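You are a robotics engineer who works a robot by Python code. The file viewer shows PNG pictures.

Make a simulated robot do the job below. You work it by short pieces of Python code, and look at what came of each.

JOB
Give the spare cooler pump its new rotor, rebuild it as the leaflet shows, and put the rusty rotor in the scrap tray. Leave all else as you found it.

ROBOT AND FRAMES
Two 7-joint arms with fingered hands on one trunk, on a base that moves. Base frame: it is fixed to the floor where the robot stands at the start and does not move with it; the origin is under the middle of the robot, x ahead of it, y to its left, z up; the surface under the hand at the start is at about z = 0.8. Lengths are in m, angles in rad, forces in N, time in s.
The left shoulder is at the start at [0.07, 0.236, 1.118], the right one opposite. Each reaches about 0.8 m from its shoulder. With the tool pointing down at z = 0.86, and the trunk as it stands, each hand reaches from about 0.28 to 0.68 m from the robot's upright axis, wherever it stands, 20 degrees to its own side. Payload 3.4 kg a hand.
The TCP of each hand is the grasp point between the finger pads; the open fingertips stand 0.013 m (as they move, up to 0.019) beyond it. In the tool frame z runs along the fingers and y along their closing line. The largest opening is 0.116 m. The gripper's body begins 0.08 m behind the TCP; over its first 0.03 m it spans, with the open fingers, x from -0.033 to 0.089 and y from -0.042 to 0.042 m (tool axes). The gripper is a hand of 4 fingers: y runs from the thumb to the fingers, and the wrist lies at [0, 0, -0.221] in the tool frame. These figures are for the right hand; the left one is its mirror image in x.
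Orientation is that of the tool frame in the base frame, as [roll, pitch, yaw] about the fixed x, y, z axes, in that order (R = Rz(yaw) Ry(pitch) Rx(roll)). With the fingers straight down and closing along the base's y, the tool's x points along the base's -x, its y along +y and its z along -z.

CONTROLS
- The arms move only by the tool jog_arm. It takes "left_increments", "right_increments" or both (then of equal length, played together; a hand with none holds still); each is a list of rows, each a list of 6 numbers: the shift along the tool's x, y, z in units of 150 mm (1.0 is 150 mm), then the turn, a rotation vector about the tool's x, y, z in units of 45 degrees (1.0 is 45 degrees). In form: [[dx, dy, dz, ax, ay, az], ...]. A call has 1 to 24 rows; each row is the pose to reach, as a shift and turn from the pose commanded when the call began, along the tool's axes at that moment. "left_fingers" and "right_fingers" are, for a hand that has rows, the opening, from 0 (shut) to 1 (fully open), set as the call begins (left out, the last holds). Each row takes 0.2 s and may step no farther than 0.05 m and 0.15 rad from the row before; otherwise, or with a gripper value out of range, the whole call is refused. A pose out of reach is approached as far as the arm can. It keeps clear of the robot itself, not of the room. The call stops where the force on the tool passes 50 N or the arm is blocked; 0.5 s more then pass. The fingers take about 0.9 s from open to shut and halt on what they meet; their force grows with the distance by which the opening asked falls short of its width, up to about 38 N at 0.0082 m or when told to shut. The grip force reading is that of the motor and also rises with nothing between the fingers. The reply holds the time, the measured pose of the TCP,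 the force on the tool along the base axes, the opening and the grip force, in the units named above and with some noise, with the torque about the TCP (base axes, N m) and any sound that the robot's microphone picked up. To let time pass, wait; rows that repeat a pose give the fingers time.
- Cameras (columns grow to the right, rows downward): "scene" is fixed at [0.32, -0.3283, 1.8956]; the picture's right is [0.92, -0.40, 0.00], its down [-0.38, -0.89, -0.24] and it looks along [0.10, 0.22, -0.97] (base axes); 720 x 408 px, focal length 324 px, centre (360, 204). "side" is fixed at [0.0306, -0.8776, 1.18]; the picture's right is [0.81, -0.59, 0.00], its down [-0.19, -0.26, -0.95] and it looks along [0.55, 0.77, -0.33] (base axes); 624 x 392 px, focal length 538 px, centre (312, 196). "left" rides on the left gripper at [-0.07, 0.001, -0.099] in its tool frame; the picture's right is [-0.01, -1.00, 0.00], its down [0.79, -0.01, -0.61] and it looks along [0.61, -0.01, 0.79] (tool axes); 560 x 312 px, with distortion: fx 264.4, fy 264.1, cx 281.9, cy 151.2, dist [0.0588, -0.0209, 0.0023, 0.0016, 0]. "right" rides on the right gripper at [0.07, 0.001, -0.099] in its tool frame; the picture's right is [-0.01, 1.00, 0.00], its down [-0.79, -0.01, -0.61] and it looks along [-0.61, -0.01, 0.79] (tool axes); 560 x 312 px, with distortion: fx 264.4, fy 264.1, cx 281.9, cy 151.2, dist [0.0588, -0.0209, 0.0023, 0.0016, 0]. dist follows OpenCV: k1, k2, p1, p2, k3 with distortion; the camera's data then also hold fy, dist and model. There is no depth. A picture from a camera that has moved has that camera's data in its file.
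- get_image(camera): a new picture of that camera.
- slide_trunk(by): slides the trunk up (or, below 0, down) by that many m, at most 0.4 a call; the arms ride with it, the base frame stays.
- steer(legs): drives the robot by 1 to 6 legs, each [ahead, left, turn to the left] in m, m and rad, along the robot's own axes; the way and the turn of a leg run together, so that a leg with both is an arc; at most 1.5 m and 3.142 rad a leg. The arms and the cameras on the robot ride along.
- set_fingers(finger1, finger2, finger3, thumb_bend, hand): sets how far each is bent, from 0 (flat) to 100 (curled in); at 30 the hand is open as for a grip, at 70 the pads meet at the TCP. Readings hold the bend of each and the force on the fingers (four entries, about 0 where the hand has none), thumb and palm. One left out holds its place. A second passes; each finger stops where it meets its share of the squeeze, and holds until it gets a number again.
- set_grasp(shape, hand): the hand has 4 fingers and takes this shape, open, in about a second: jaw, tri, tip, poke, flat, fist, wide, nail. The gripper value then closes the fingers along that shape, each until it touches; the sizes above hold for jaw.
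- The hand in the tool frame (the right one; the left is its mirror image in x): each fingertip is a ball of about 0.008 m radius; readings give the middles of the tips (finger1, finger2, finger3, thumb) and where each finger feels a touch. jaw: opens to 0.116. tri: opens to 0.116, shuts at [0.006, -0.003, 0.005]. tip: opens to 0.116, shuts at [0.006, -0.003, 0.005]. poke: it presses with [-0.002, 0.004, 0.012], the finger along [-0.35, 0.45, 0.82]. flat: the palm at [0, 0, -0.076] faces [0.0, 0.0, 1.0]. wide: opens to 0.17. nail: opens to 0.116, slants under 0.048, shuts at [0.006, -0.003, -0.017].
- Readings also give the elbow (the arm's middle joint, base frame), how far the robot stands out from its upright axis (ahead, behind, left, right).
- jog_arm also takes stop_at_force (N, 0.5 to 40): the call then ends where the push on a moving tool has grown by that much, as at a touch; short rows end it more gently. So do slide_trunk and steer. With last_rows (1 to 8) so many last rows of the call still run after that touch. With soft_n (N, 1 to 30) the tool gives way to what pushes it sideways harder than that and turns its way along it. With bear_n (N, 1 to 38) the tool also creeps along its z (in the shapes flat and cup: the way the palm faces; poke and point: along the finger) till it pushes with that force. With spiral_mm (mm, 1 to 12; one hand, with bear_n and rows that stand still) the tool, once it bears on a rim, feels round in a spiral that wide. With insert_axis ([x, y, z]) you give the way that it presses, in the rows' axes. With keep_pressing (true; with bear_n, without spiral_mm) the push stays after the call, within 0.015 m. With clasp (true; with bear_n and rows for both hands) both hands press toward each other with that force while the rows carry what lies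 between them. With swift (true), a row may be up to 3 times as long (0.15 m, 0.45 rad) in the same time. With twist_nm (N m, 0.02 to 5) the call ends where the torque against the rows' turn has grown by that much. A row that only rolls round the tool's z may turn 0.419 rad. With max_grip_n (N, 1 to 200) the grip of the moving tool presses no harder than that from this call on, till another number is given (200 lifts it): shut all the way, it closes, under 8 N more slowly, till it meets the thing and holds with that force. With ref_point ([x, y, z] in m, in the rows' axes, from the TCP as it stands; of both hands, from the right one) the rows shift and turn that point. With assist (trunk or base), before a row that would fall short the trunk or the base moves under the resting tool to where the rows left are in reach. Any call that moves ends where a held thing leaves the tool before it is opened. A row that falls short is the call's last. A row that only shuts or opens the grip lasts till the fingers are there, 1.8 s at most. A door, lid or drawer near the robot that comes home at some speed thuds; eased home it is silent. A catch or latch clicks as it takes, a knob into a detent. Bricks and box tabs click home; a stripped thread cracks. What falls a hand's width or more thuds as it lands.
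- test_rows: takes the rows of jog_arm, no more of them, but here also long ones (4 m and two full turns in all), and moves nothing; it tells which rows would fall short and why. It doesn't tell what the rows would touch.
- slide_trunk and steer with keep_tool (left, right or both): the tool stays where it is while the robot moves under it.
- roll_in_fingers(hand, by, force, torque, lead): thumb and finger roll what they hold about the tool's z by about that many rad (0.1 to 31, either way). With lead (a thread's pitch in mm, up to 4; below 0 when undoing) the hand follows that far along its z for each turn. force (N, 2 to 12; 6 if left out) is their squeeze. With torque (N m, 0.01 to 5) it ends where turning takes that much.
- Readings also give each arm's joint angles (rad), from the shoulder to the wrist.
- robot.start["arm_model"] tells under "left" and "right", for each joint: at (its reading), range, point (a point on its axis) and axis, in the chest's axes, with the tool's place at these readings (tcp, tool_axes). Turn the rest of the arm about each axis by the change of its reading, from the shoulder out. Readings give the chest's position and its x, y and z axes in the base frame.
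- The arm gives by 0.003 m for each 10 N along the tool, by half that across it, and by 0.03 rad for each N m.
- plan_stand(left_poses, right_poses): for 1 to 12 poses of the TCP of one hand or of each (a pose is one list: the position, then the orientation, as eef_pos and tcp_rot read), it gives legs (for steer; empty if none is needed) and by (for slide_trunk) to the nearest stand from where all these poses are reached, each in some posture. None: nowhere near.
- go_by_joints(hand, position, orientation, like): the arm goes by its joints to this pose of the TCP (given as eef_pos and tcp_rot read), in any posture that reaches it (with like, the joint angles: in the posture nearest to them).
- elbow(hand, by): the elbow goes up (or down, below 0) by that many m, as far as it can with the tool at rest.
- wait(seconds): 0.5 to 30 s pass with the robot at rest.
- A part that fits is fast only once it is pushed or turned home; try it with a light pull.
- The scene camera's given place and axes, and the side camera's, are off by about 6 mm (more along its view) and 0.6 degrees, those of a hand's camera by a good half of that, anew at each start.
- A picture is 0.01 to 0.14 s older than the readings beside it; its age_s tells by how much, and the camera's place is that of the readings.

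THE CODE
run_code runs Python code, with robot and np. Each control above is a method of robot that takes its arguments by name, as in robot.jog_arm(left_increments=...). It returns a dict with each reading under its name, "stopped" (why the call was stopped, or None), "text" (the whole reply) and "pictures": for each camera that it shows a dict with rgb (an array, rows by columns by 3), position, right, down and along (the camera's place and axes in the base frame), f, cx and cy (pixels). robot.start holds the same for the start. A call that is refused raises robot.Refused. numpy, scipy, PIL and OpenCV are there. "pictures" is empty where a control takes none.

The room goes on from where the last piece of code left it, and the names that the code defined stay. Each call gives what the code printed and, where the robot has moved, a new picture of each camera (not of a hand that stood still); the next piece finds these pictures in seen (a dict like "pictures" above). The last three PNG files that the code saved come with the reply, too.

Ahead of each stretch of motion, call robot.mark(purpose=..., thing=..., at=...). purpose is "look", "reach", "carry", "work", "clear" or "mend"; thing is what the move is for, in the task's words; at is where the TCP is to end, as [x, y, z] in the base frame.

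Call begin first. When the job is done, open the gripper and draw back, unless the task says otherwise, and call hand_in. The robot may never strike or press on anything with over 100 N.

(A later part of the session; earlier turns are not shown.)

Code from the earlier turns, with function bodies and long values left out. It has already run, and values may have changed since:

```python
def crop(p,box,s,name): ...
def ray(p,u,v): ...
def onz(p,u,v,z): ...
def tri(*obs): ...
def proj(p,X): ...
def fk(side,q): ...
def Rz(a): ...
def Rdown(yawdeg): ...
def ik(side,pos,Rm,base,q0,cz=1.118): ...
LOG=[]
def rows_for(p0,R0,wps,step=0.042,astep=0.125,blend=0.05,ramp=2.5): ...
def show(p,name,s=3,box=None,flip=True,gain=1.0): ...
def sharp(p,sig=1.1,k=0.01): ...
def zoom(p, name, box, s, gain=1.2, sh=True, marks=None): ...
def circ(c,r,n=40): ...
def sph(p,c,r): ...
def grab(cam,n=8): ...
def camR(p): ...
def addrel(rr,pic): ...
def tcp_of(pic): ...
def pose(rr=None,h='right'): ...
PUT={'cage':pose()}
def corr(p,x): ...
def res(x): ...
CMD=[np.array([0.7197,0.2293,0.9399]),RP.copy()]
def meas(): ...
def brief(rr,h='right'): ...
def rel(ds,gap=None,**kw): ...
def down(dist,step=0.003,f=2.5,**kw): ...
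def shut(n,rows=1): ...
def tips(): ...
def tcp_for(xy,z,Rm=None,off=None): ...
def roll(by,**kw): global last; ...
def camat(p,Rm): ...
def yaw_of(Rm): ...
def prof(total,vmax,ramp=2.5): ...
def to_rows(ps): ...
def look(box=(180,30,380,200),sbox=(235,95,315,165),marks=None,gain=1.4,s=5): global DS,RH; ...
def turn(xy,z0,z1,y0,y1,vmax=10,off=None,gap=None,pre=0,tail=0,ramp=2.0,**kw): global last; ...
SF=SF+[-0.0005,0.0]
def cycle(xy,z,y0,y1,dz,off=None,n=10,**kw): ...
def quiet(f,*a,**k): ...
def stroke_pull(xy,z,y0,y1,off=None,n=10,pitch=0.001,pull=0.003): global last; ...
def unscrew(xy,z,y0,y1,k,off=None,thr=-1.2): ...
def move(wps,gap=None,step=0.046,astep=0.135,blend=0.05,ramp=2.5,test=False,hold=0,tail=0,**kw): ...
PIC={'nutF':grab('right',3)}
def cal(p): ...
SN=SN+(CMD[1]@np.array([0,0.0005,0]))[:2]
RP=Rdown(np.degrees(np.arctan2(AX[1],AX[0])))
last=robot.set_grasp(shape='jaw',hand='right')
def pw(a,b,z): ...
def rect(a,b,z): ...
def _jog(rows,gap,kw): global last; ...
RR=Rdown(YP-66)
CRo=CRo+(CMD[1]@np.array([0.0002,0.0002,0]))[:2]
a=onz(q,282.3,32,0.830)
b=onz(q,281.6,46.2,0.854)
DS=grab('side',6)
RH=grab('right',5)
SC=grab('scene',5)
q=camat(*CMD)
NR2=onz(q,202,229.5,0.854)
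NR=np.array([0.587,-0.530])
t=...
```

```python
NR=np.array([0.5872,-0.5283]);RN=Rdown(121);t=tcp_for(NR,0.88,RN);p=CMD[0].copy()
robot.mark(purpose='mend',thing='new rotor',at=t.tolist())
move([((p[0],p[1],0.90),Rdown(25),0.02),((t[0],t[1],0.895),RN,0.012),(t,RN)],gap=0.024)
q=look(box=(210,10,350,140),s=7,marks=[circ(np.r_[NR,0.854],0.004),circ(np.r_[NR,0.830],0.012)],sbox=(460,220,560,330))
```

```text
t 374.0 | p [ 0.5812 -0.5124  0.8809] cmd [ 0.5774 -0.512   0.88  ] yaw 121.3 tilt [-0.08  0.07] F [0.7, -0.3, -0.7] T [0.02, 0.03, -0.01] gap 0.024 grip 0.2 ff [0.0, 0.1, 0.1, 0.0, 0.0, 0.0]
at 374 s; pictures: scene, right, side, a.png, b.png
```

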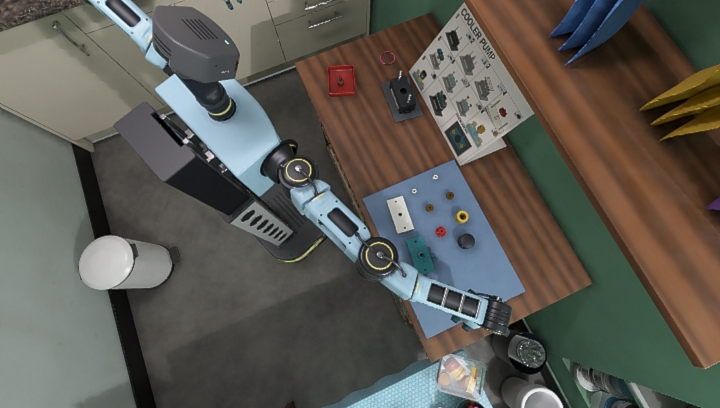

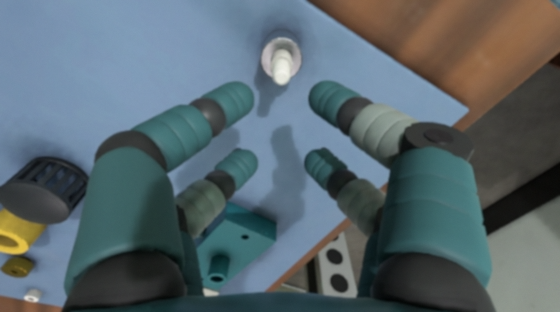

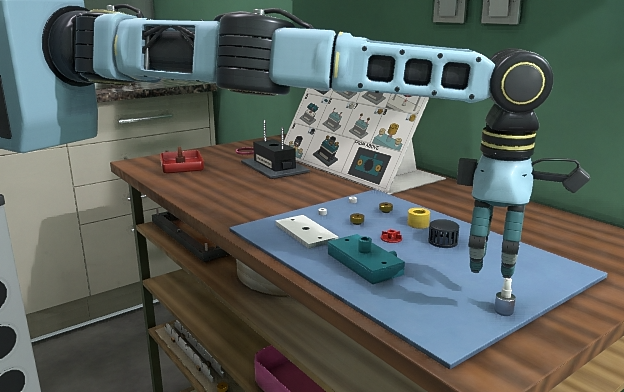

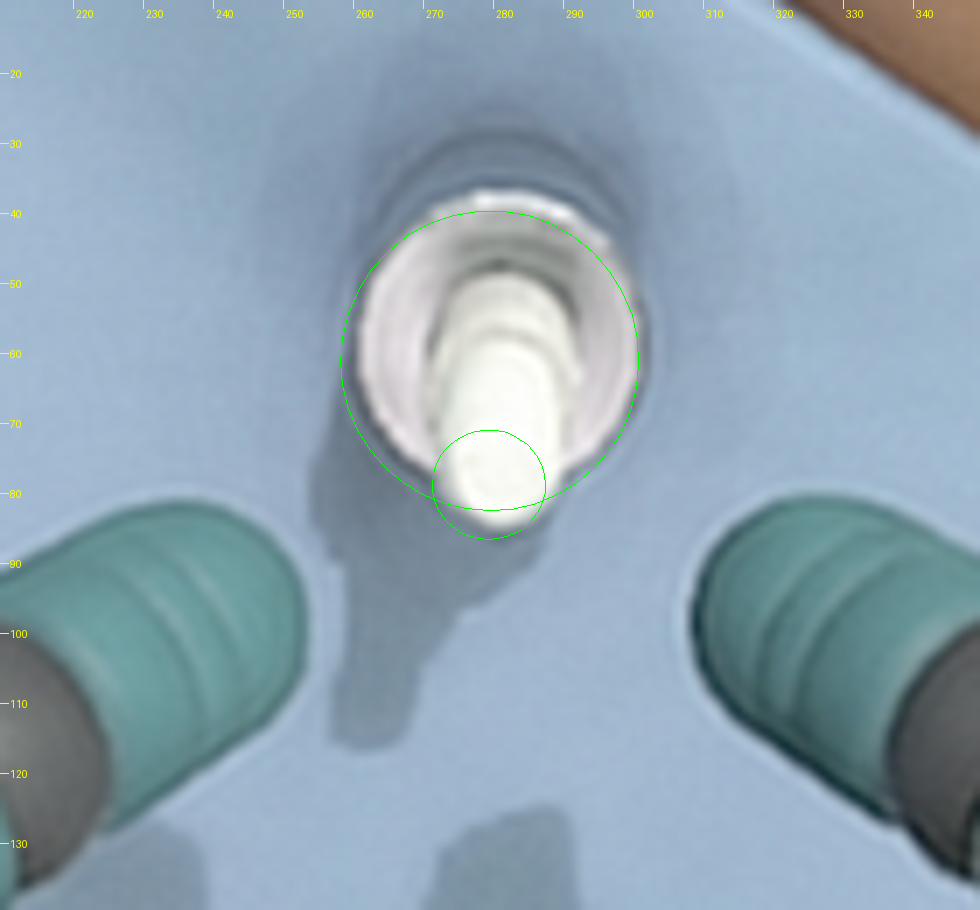

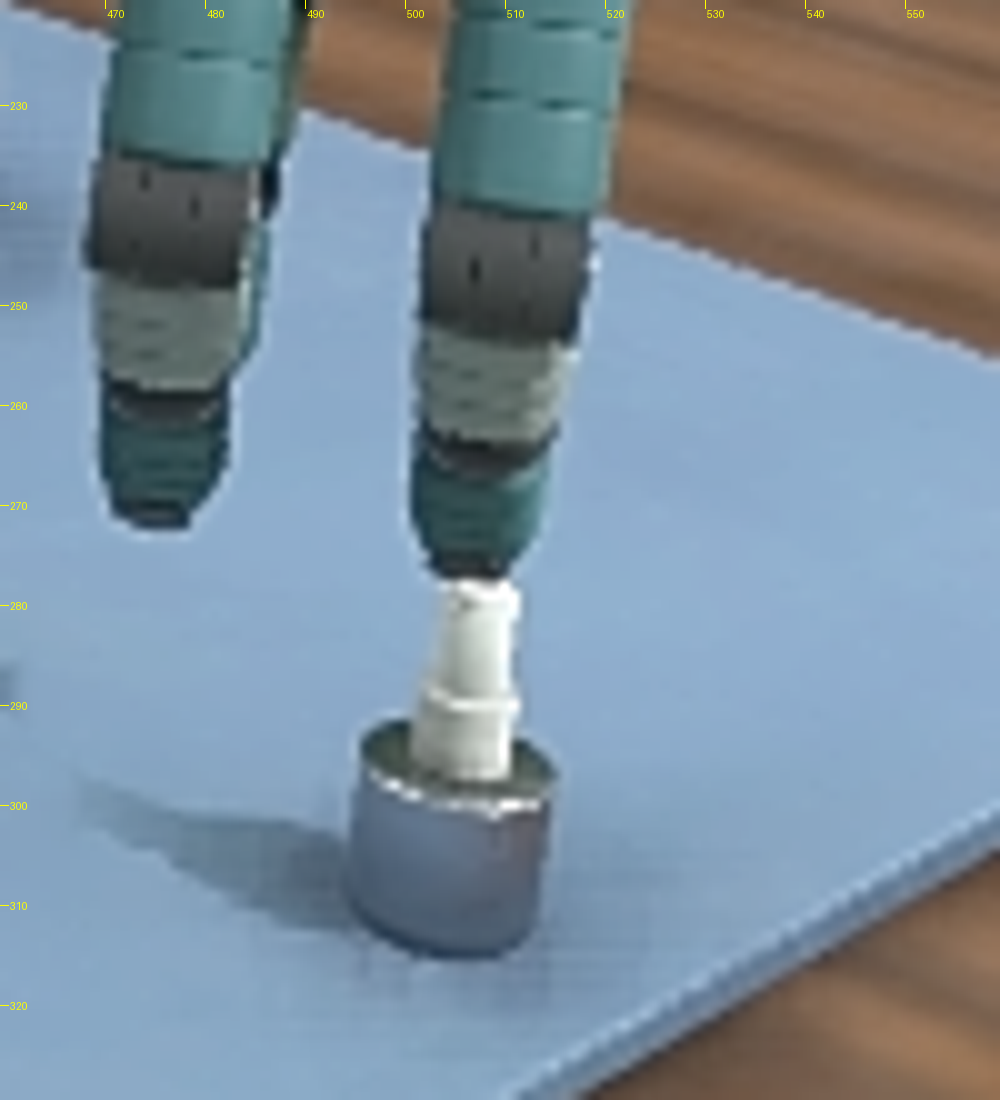

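```python
NR=NR+(RN@np.array([0.001,0.0007,0]))[:2]
t=tcp_for(NR,0.851,RN)
robot.mark(purpose='reach',thing='new rotor',at=t.tolist())
move([(t,RN)],step=0.012,ramp=2)
q=look(box=(210,30,350,140),s=7,marks=[circ(np.r_[NR,0.854],0.004),circ(np.r_[NR,0.830],0.012)],sbox=(460,240,560,330))
```

```text
t 375.1 | p [ 0.5805 -0.5133  0.8518] cmd [ 0.5773 -0.5132  0.851 ] yaw 121.2 tilt [-0.15 -0.05] F [-0.4, 0.2, -0.3] T [0.0, 0.0, 0.0] gap 0.024 grip 0.0 ff [0.0, 0.0, 0.1, 0.0, 0.0, 0.0]
at 375 s; pictures: scene, right, side, a.png, b.png
```

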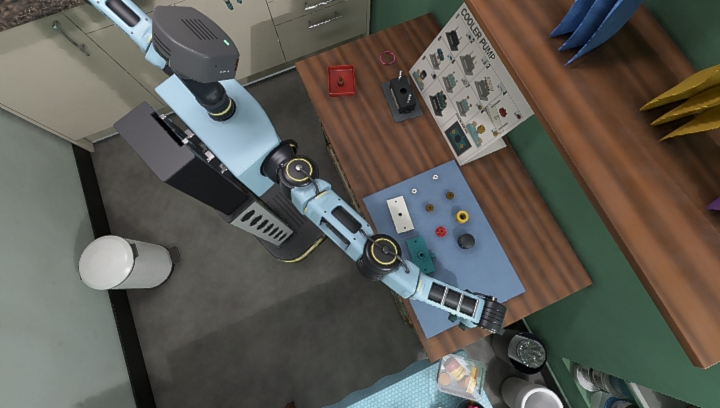

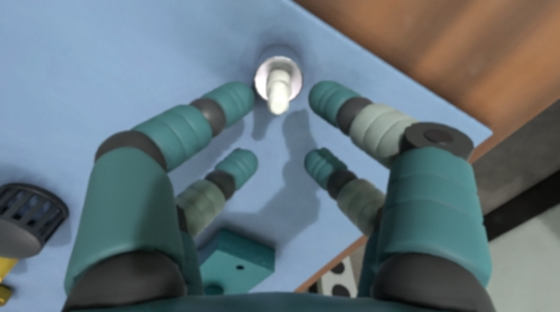

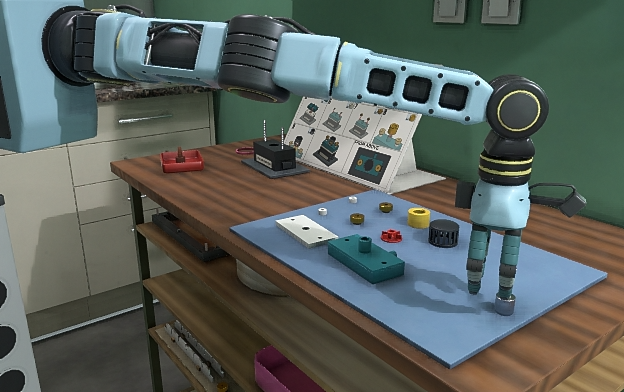

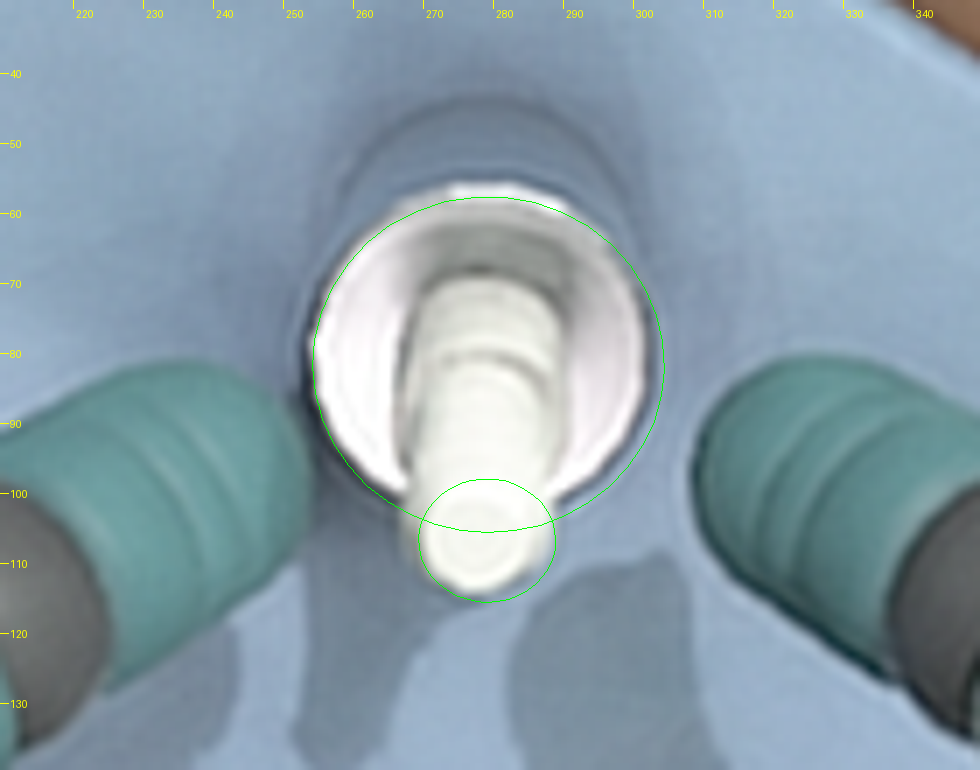

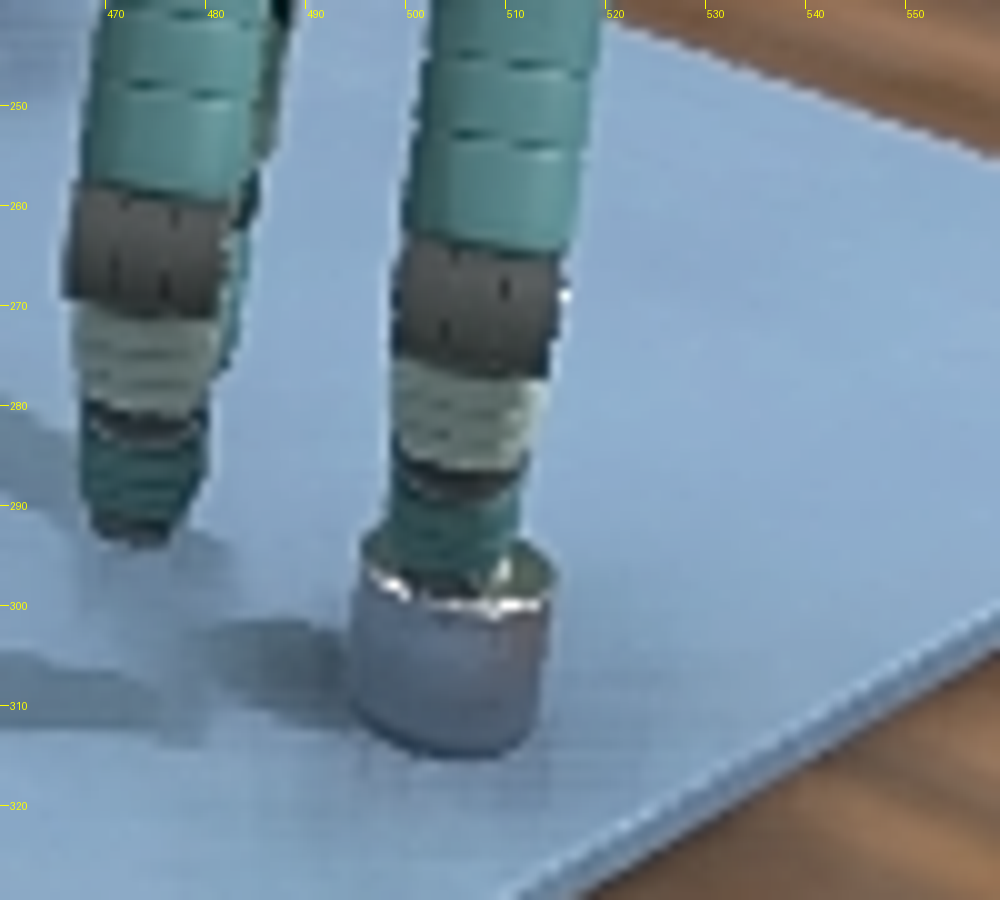

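```python
d=RN@np.array([0.0003,-0.0011,0])
rel([d]*6,gap=0,max_grip_n=10);print(tips())
PIC['new_grip']=grab('right',4);zoom(PIC['new_grip'],'c.png',(210,30,350,140),6,gain=1.2)
p=CMD[0].copy();t=tcp_for(CRo,0.9115,RR)
robot.mark(purpose='carry',thing='new rotor',at=tcp_for(CRo,0.8815,RR).tolist())
if last['right_finger forces'][0]>3 and last['right_finger forces'][4]>3:
    w=[((p[0]-0.002,p[1]+0.004,0.93),RN,0.03),((0.68,-0.12,0.975),Rdown(60),0.2),((t[0],t[1],0.985),RR,0.022),((t[0],t[1],0.94),RR)]
    move(w,test=True,step=0.046)
    rel([(0,0,z) for z in (0.004,0.012)]);print(tips())
q=look(box=(210,30,350,140),s=6,sbox=(460,220,560,330),gain=1.2)
```

```text
t 376.6 | p [ 0.5823 -0.512   0.8515] cmd [ 0.5784 -0.5129  0.851 ] yaw 121.2 tilt [-0.12  0.01] F [-0.3, -0.2, 0.6] T [0.0, 0.05, -0.01] gap 0.0034 grip 10.0 ff [7.6, 0.0, 0.0, 0.0, 7.7, 0.0]
   > right_mean force: [-0.01, -0.37, 0.27]
   > right_touch: [[0.0204, 0.0056, 0.0048], -, -, [0.0187, -0.0034, 0.0039]]
[[ 0.0191  0.0099  0.0038]
 [-0.0194  0.0056  0.0036]
 [-0.0189 -0.0057  0.0047]
 [ 0.0181 -0.0102  0.0037]]
22 every row is in reach
right fingertips at the last pose, as now bent (base frame): [[0.722, 0.248, 0.936], [0.76, 0.256, 0.936], [0.763, 0.245, 0.936], [0.728, 0.229, 0.936]]
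t 377.6 | p [ 0.5822 -0.5127  0.8635] cmd [ 0.5784 -0.5129  0.863 ] yaw 121.3 tilt [-0.14 -0.04] F [0.1, -0.6, -0.8] T [0.02, -0.01, -0.02] gap 0.0037 grip 4.4 ff [8.9, 0.0, 0.1, 0.1, 9.0, 0.0]
   > right_touch: [[0.0203, 0.0045, 0.0037], -, -, [0.0189, -0.0041, 0.0041]]
[[ 0.0191  0.0099  0.0038]
 [-0.0194  0.0056  0.0036]
 [-0.0189 -0.0057  0.0047]
 [ 0.0181 -0.0102  0.0037]]
at 378 s; pictures: scene, right, side, c.png, a.png, b.png
```

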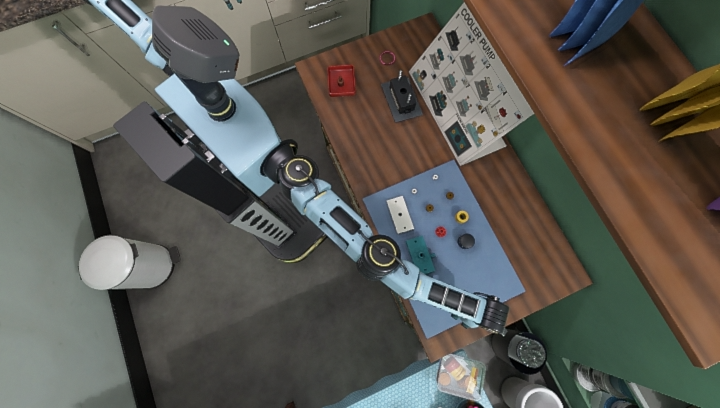

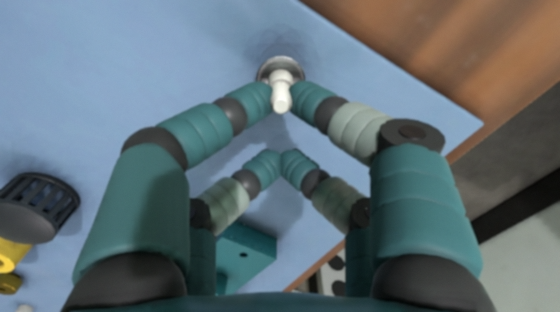

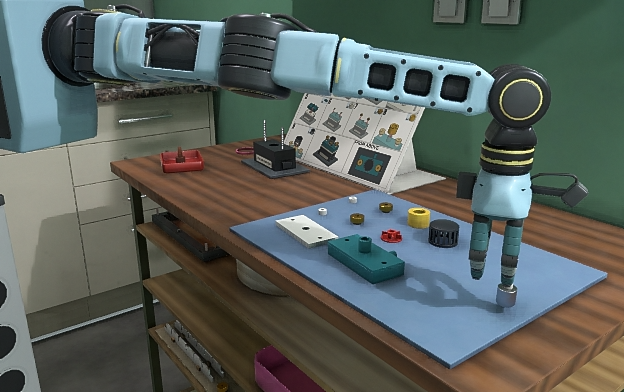

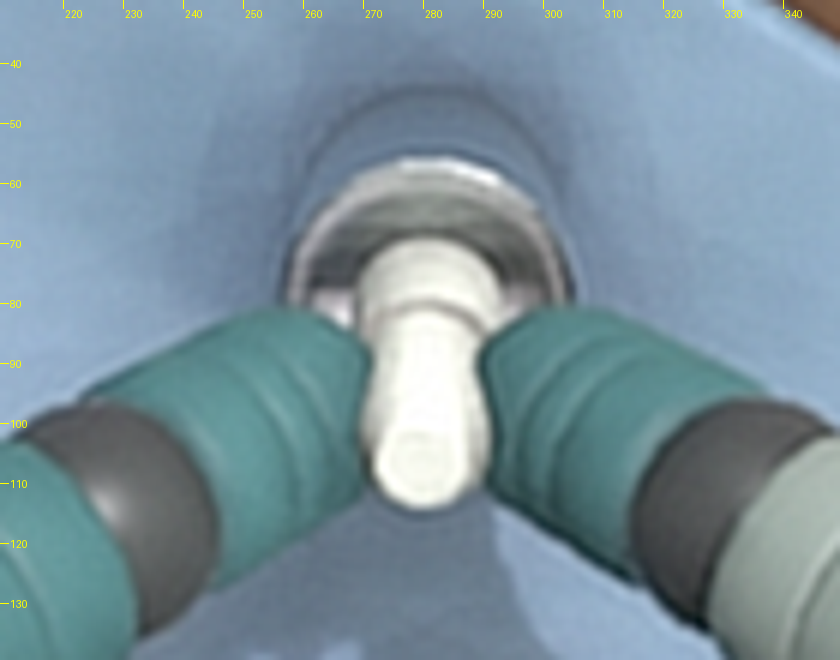

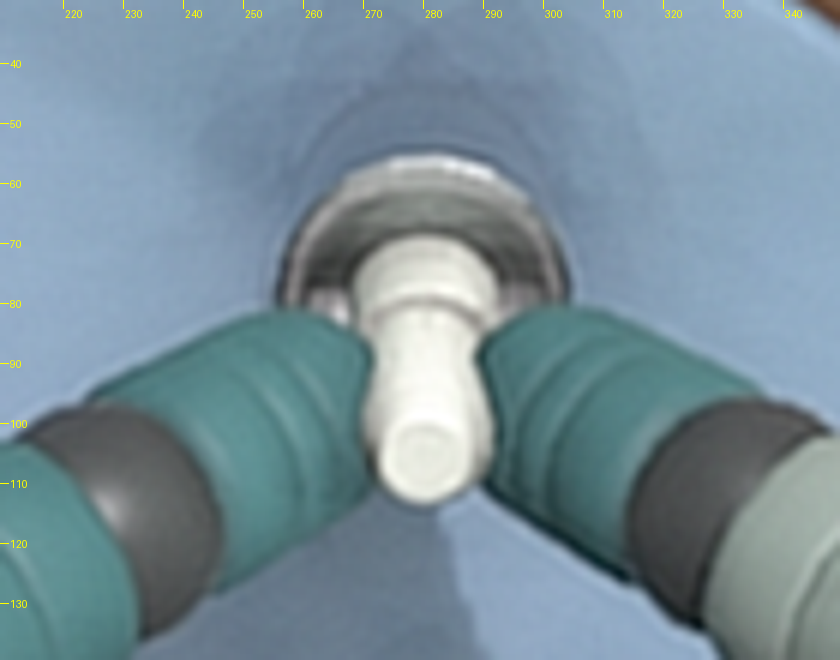

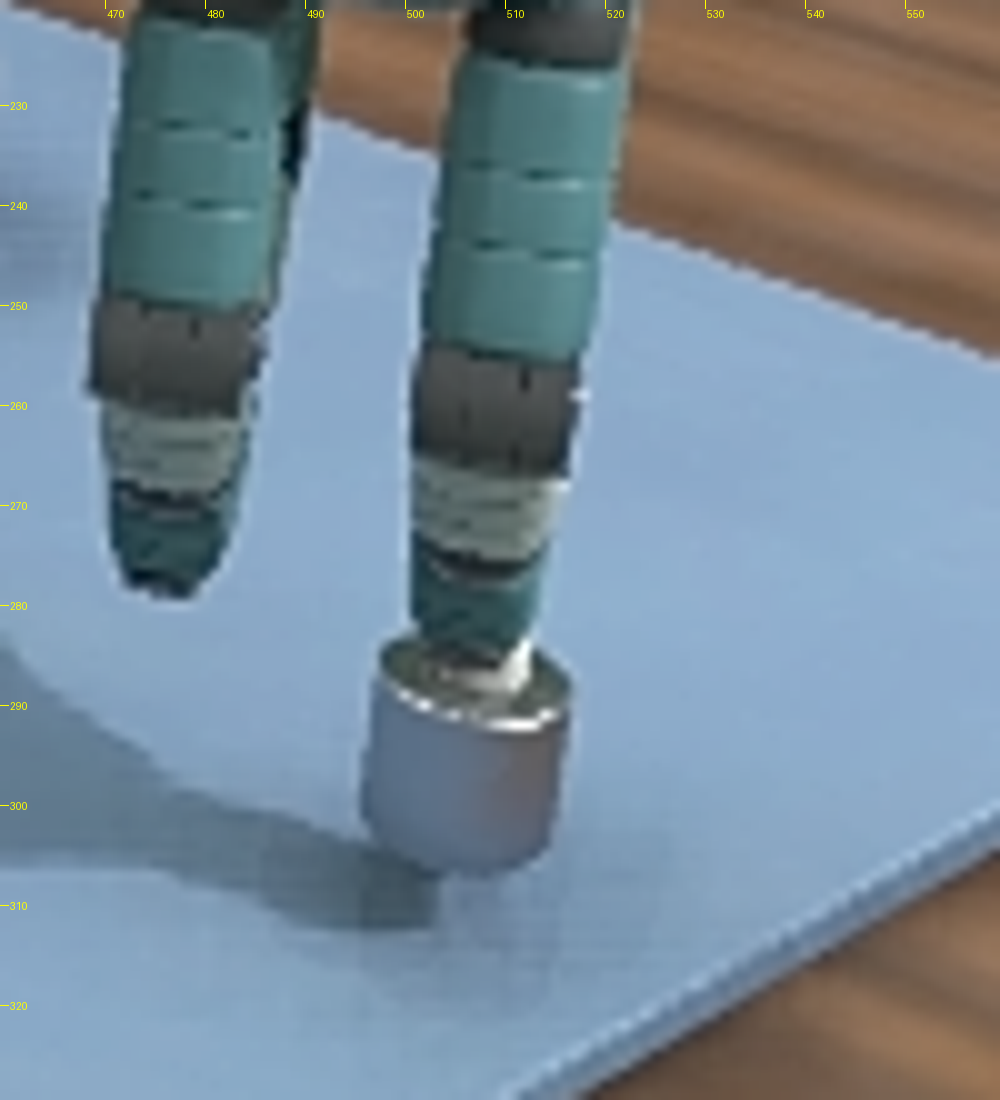

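```python
p=CMD[0].copy()
w=[((p[0]-0.002,p[1]+0.004,0.93),RN,0.03),((0.68,-0.12,0.975),Rdown(60),0.2),((t[0],t[1],0.985),RR,0.022),((t[0],t[1],0.928),RR)]
move(w,step=0.046)
q=look(box=(170,0,390,140),s=6,sbox=(235,85,325,175),gain=1.4,marks=[circ(np.r_[CRo,0.860],0.0127),circ(np.r_[SN,0.912],0.0025),circ(np.r_[SF,0.860],0.003),circ(np.r_[SN,0.860],0.003)])
```

```text
t 383.3 | p [0.7437 0.2458 0.9284] cmd [0.7434 0.2438 0.928 ] yaw 18.4 tilt [-0.01 -0.04] F [-0.6, -0.1, -1.0] T [0.04, -0.01, 0.0] gap 0.0022 grip 4.7 ff [4.3, 0.0, 0.1, 0.0, 4.4, 0.0]
   > right_touch: [[0.0194, 0.0041, 0.0053], -, -, [0.0188, -0.0039, 0.0047]]
at 383 s; pictures: scene, right, side, a.png, b.png
```

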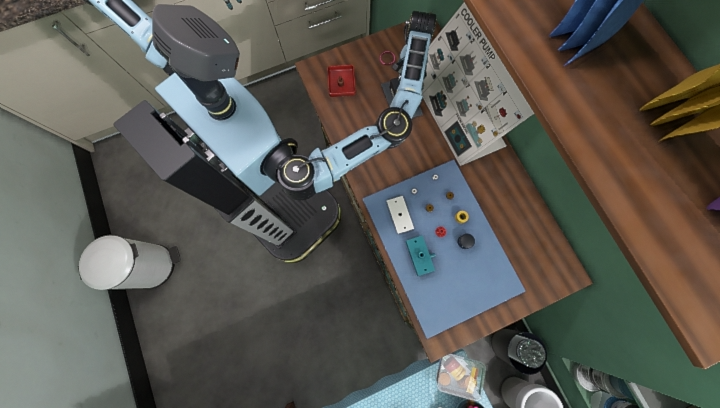

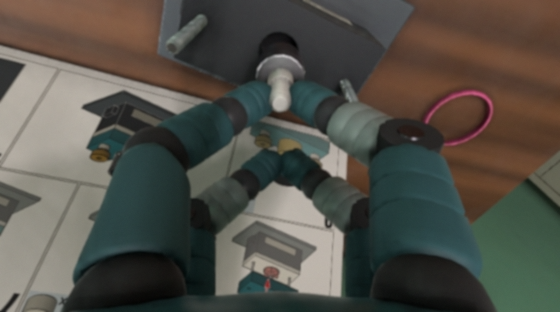

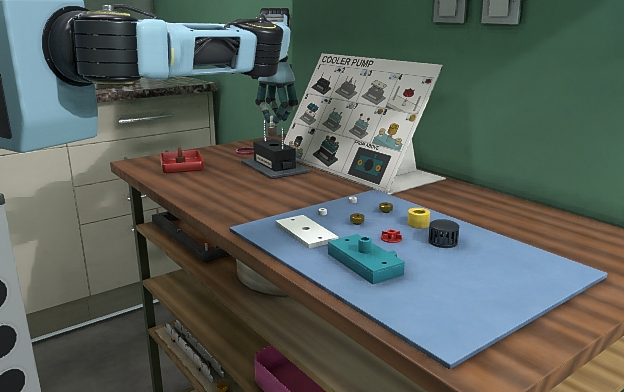

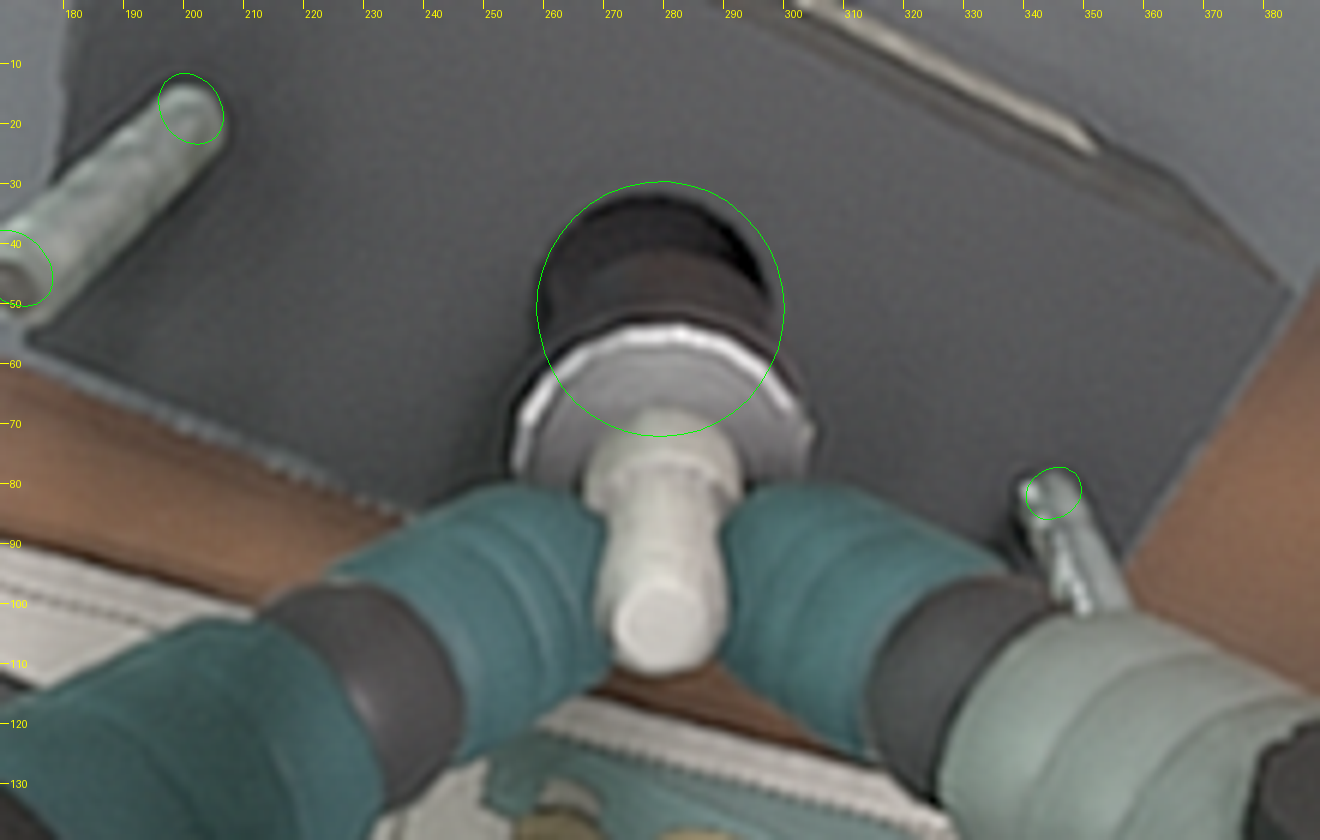

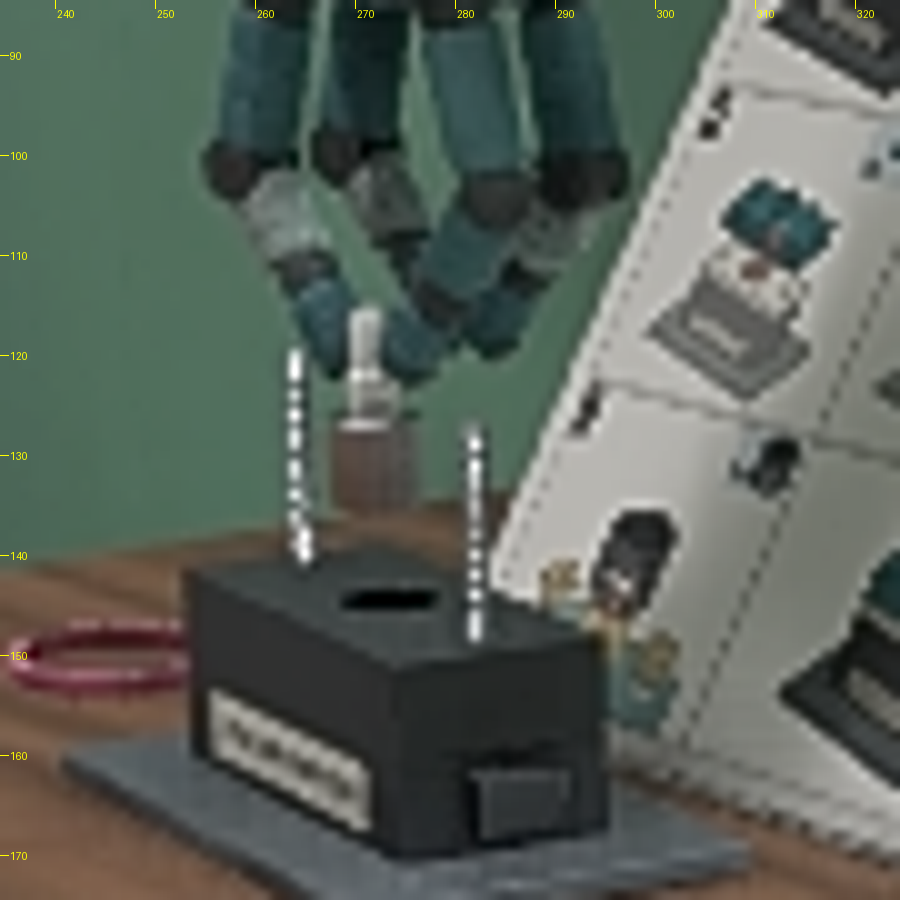

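```python
t=CMD[0]+[0.002,-0.0006,0];t[2]=0.9105
move([(t,RR)],step=0.008,ramp=1.5)
q=look(box=(220,20,340,130),s=8,sbox=(250,105,300,160),gain=1.7,marks=[circ(np.r_[CRo,0.860],0.0127)])
zoom(PIC['rot_up'],'c.png',(220,20,340,130),8,gain=1.7)
```

```text
t 384.4 | p [0.7459 0.2442 0.9098] cmd [0.7454 0.2432 0.9105] yaw 18.3 tilt [-0.13 -0.13] F [0.8, 0.2, -0.6] T [-0.01, 0.0, -0.02] gap 0.0022 grip 5.0 ff [4.2, 0.1, 0.1, 0.0, 4.4, 0.0]
   > right_touch: [[0.0203, 0.0045, 0.0052], -, -, [0.0188, -0.0039, 0.0053]]
at 384 s; pictures: scene, right, side, a.png, b.png, c.png
```

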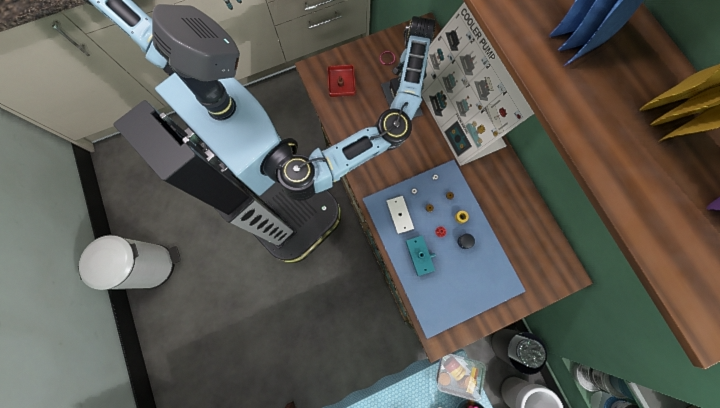

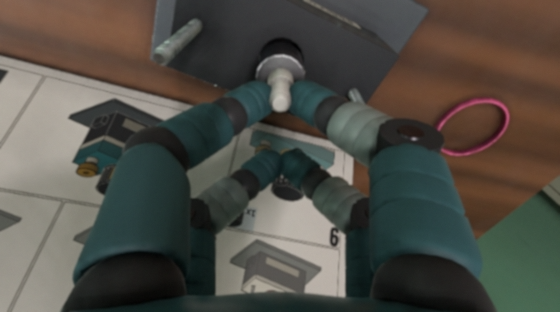

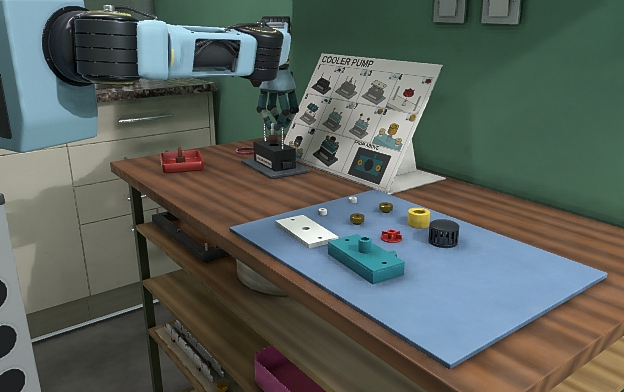

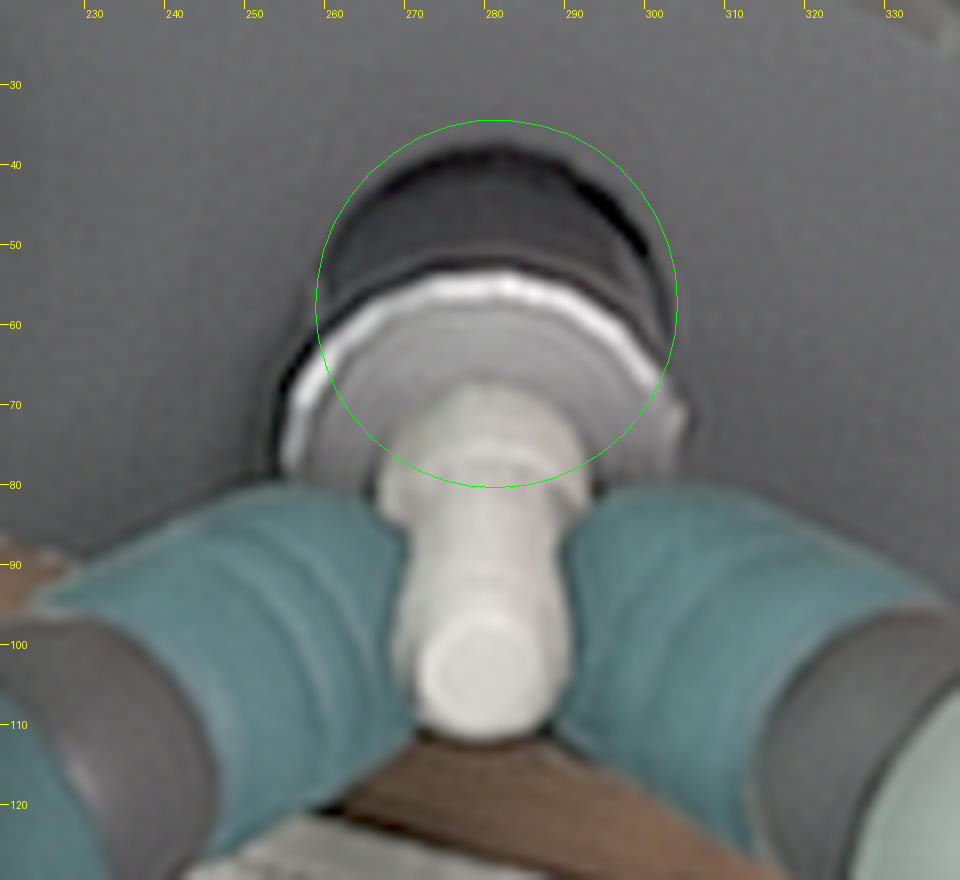

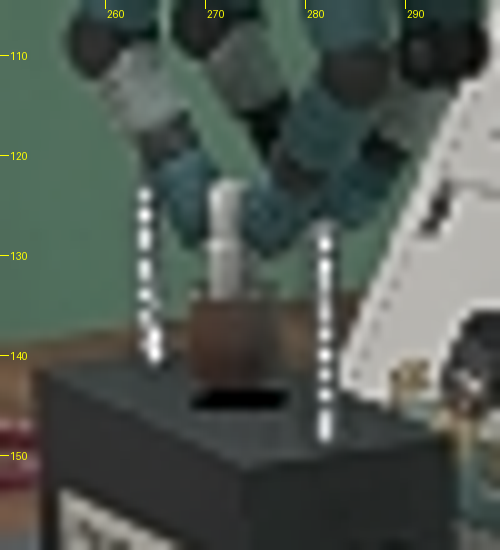

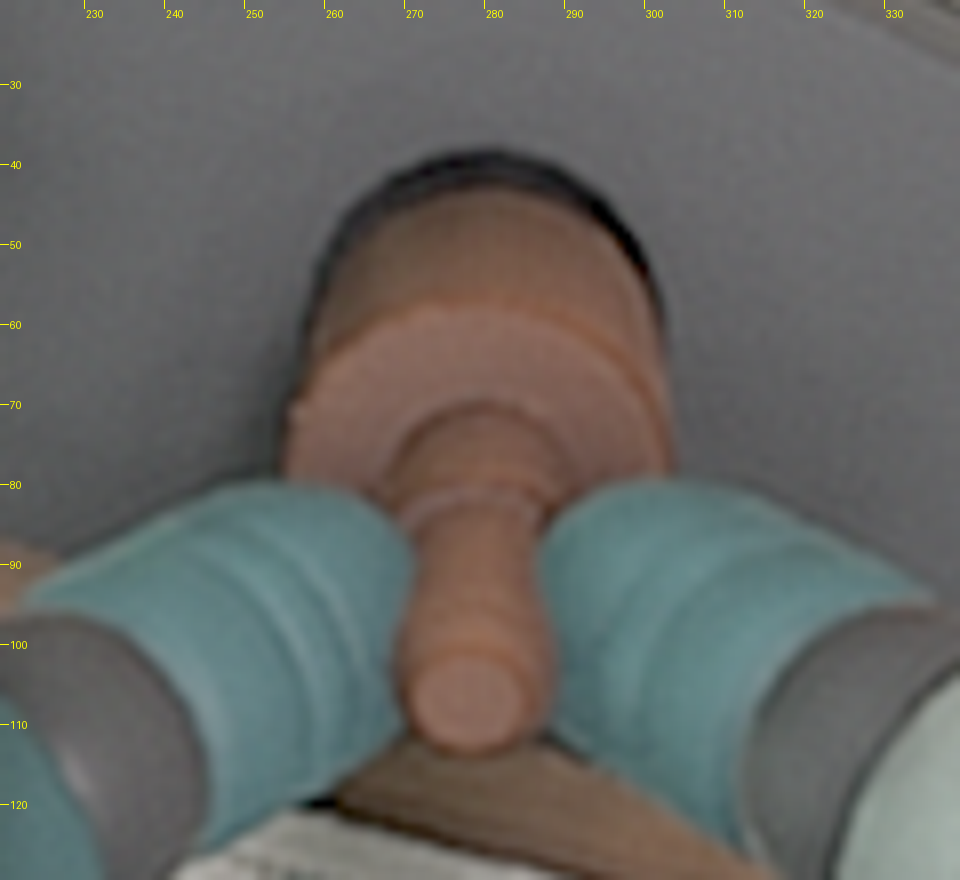

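```python
d=RR@np.array([-0.0005,0.0002,0])
rel([(d[0],d[1],-z) for z in (0.001,0.004,0.007,0.010,0.014,0.018,0.022,0.025,0.028,0.030,0.032,0.034)],stop_at_force=2.5);print(tips())
q=look(box=(220,20,340,130),s=8,sbox=(250,105,300,160),gain=1.5,marks=[circ(np.r_[CRo,0.860],0.0127)])
```

```text
t 387.4 | p [0.7455 0.2449 0.8803] cmd [0.7458 0.2436 0.8808] yaw 18.4 tilt [-0.09 -0.04] F [-0.1, -0.2, 0.8] T [-0.01, 0.02, -0.01] gap 0.0016 grip 4.6 ff [5.4, 0.0, 0.0, 0.0, 5.3, 0.1]
   > right_touch: [[0.02, 0.0038, 0.0044], -, -, [0.0191, -0.0036, 0.0047]]
   > stopped in row 12 (right hand): the force on the tool changed by as much as was asked; the commanded pose now lies on the row's line, as far along as the tool got
[[ 0.0193  0.0103  0.0051]
 [-0.0195  0.0053  0.0039]
 [-0.0189 -0.0057  0.0047]
 [ 0.018  -0.0089  0.0053]]
at 387 s; pictures: scene, right, side, a.png, b.png
```

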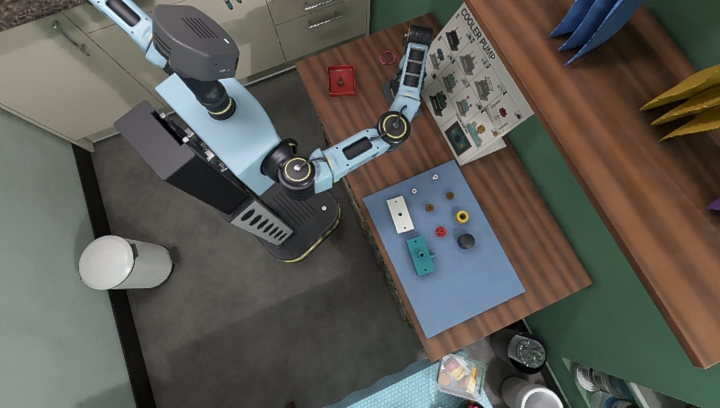

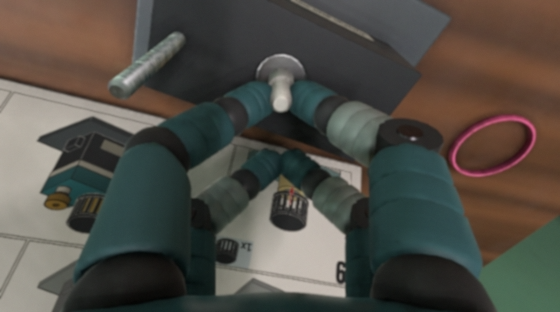

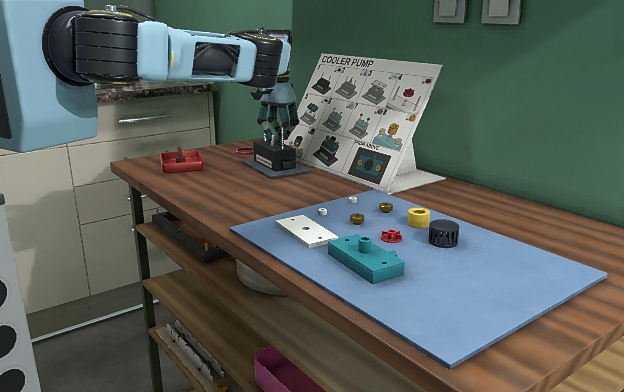

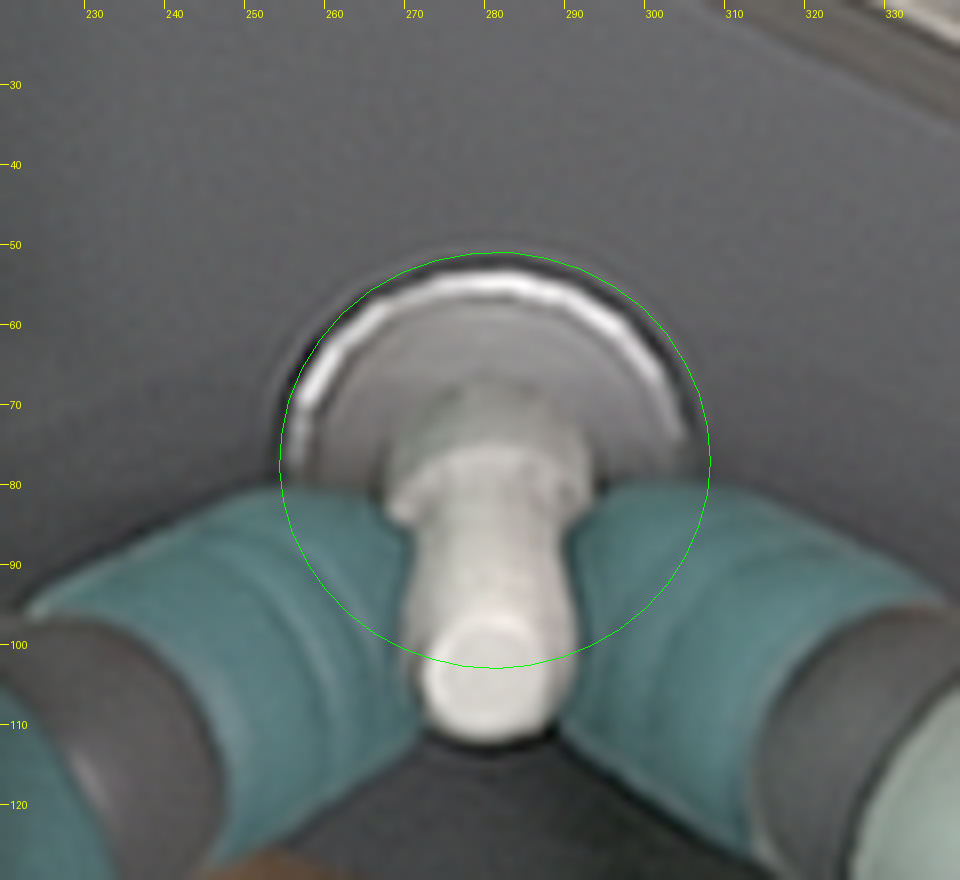

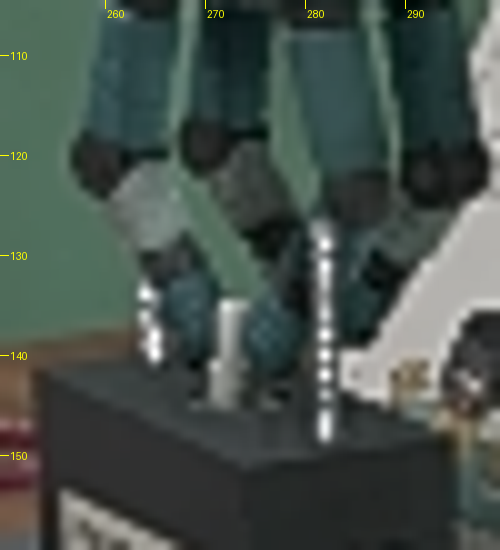

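```python
p=CMD[0].copy();tp=PUT['plate'][0].copy();t=np.r_[tp[:2],0.842]
robot.mark(purpose='reach',thing='cream plate',at=tp.tolist())
move([((p[0],p[1],0.965),RR,0.025),((t[0],t[1]+0.02,0.92),RP,0.06),((t[0],t[1],0.87),RP,0.02),(t,RP)],gap=0.074,hold=2)
def holes(c,Rm,z,r=0.0037): 
    ax=-Rm[:2,0];return [circ(np.r_[c+s*0.048*ax,z],r) for s in(-1,1)]
q=look(box=(160,0,400,230),s=5,sbox=(235,105,325,185),gain=1.0,marks=holes(tp[:2],RP,0.815)+[circ(np.r_[tp[:2],0.815],0.0065)])
```

```text
t 393.5 | p [ 0.5377 -0.1646  0.841 ] cmd [ 0.535 -0.165  0.842] yaw 84.5 tilt [ 0.08 -0.36] F [-0.5, -0.6, -0.7] T [0.01, 0.0, -0.03] gap 0.0743 grip 0.1 ff [0.0, 0.0, 0.0, 0.0, 0.0, 0.0]
at 393 s; pictures: scene, right, side, a.png, b.png
```

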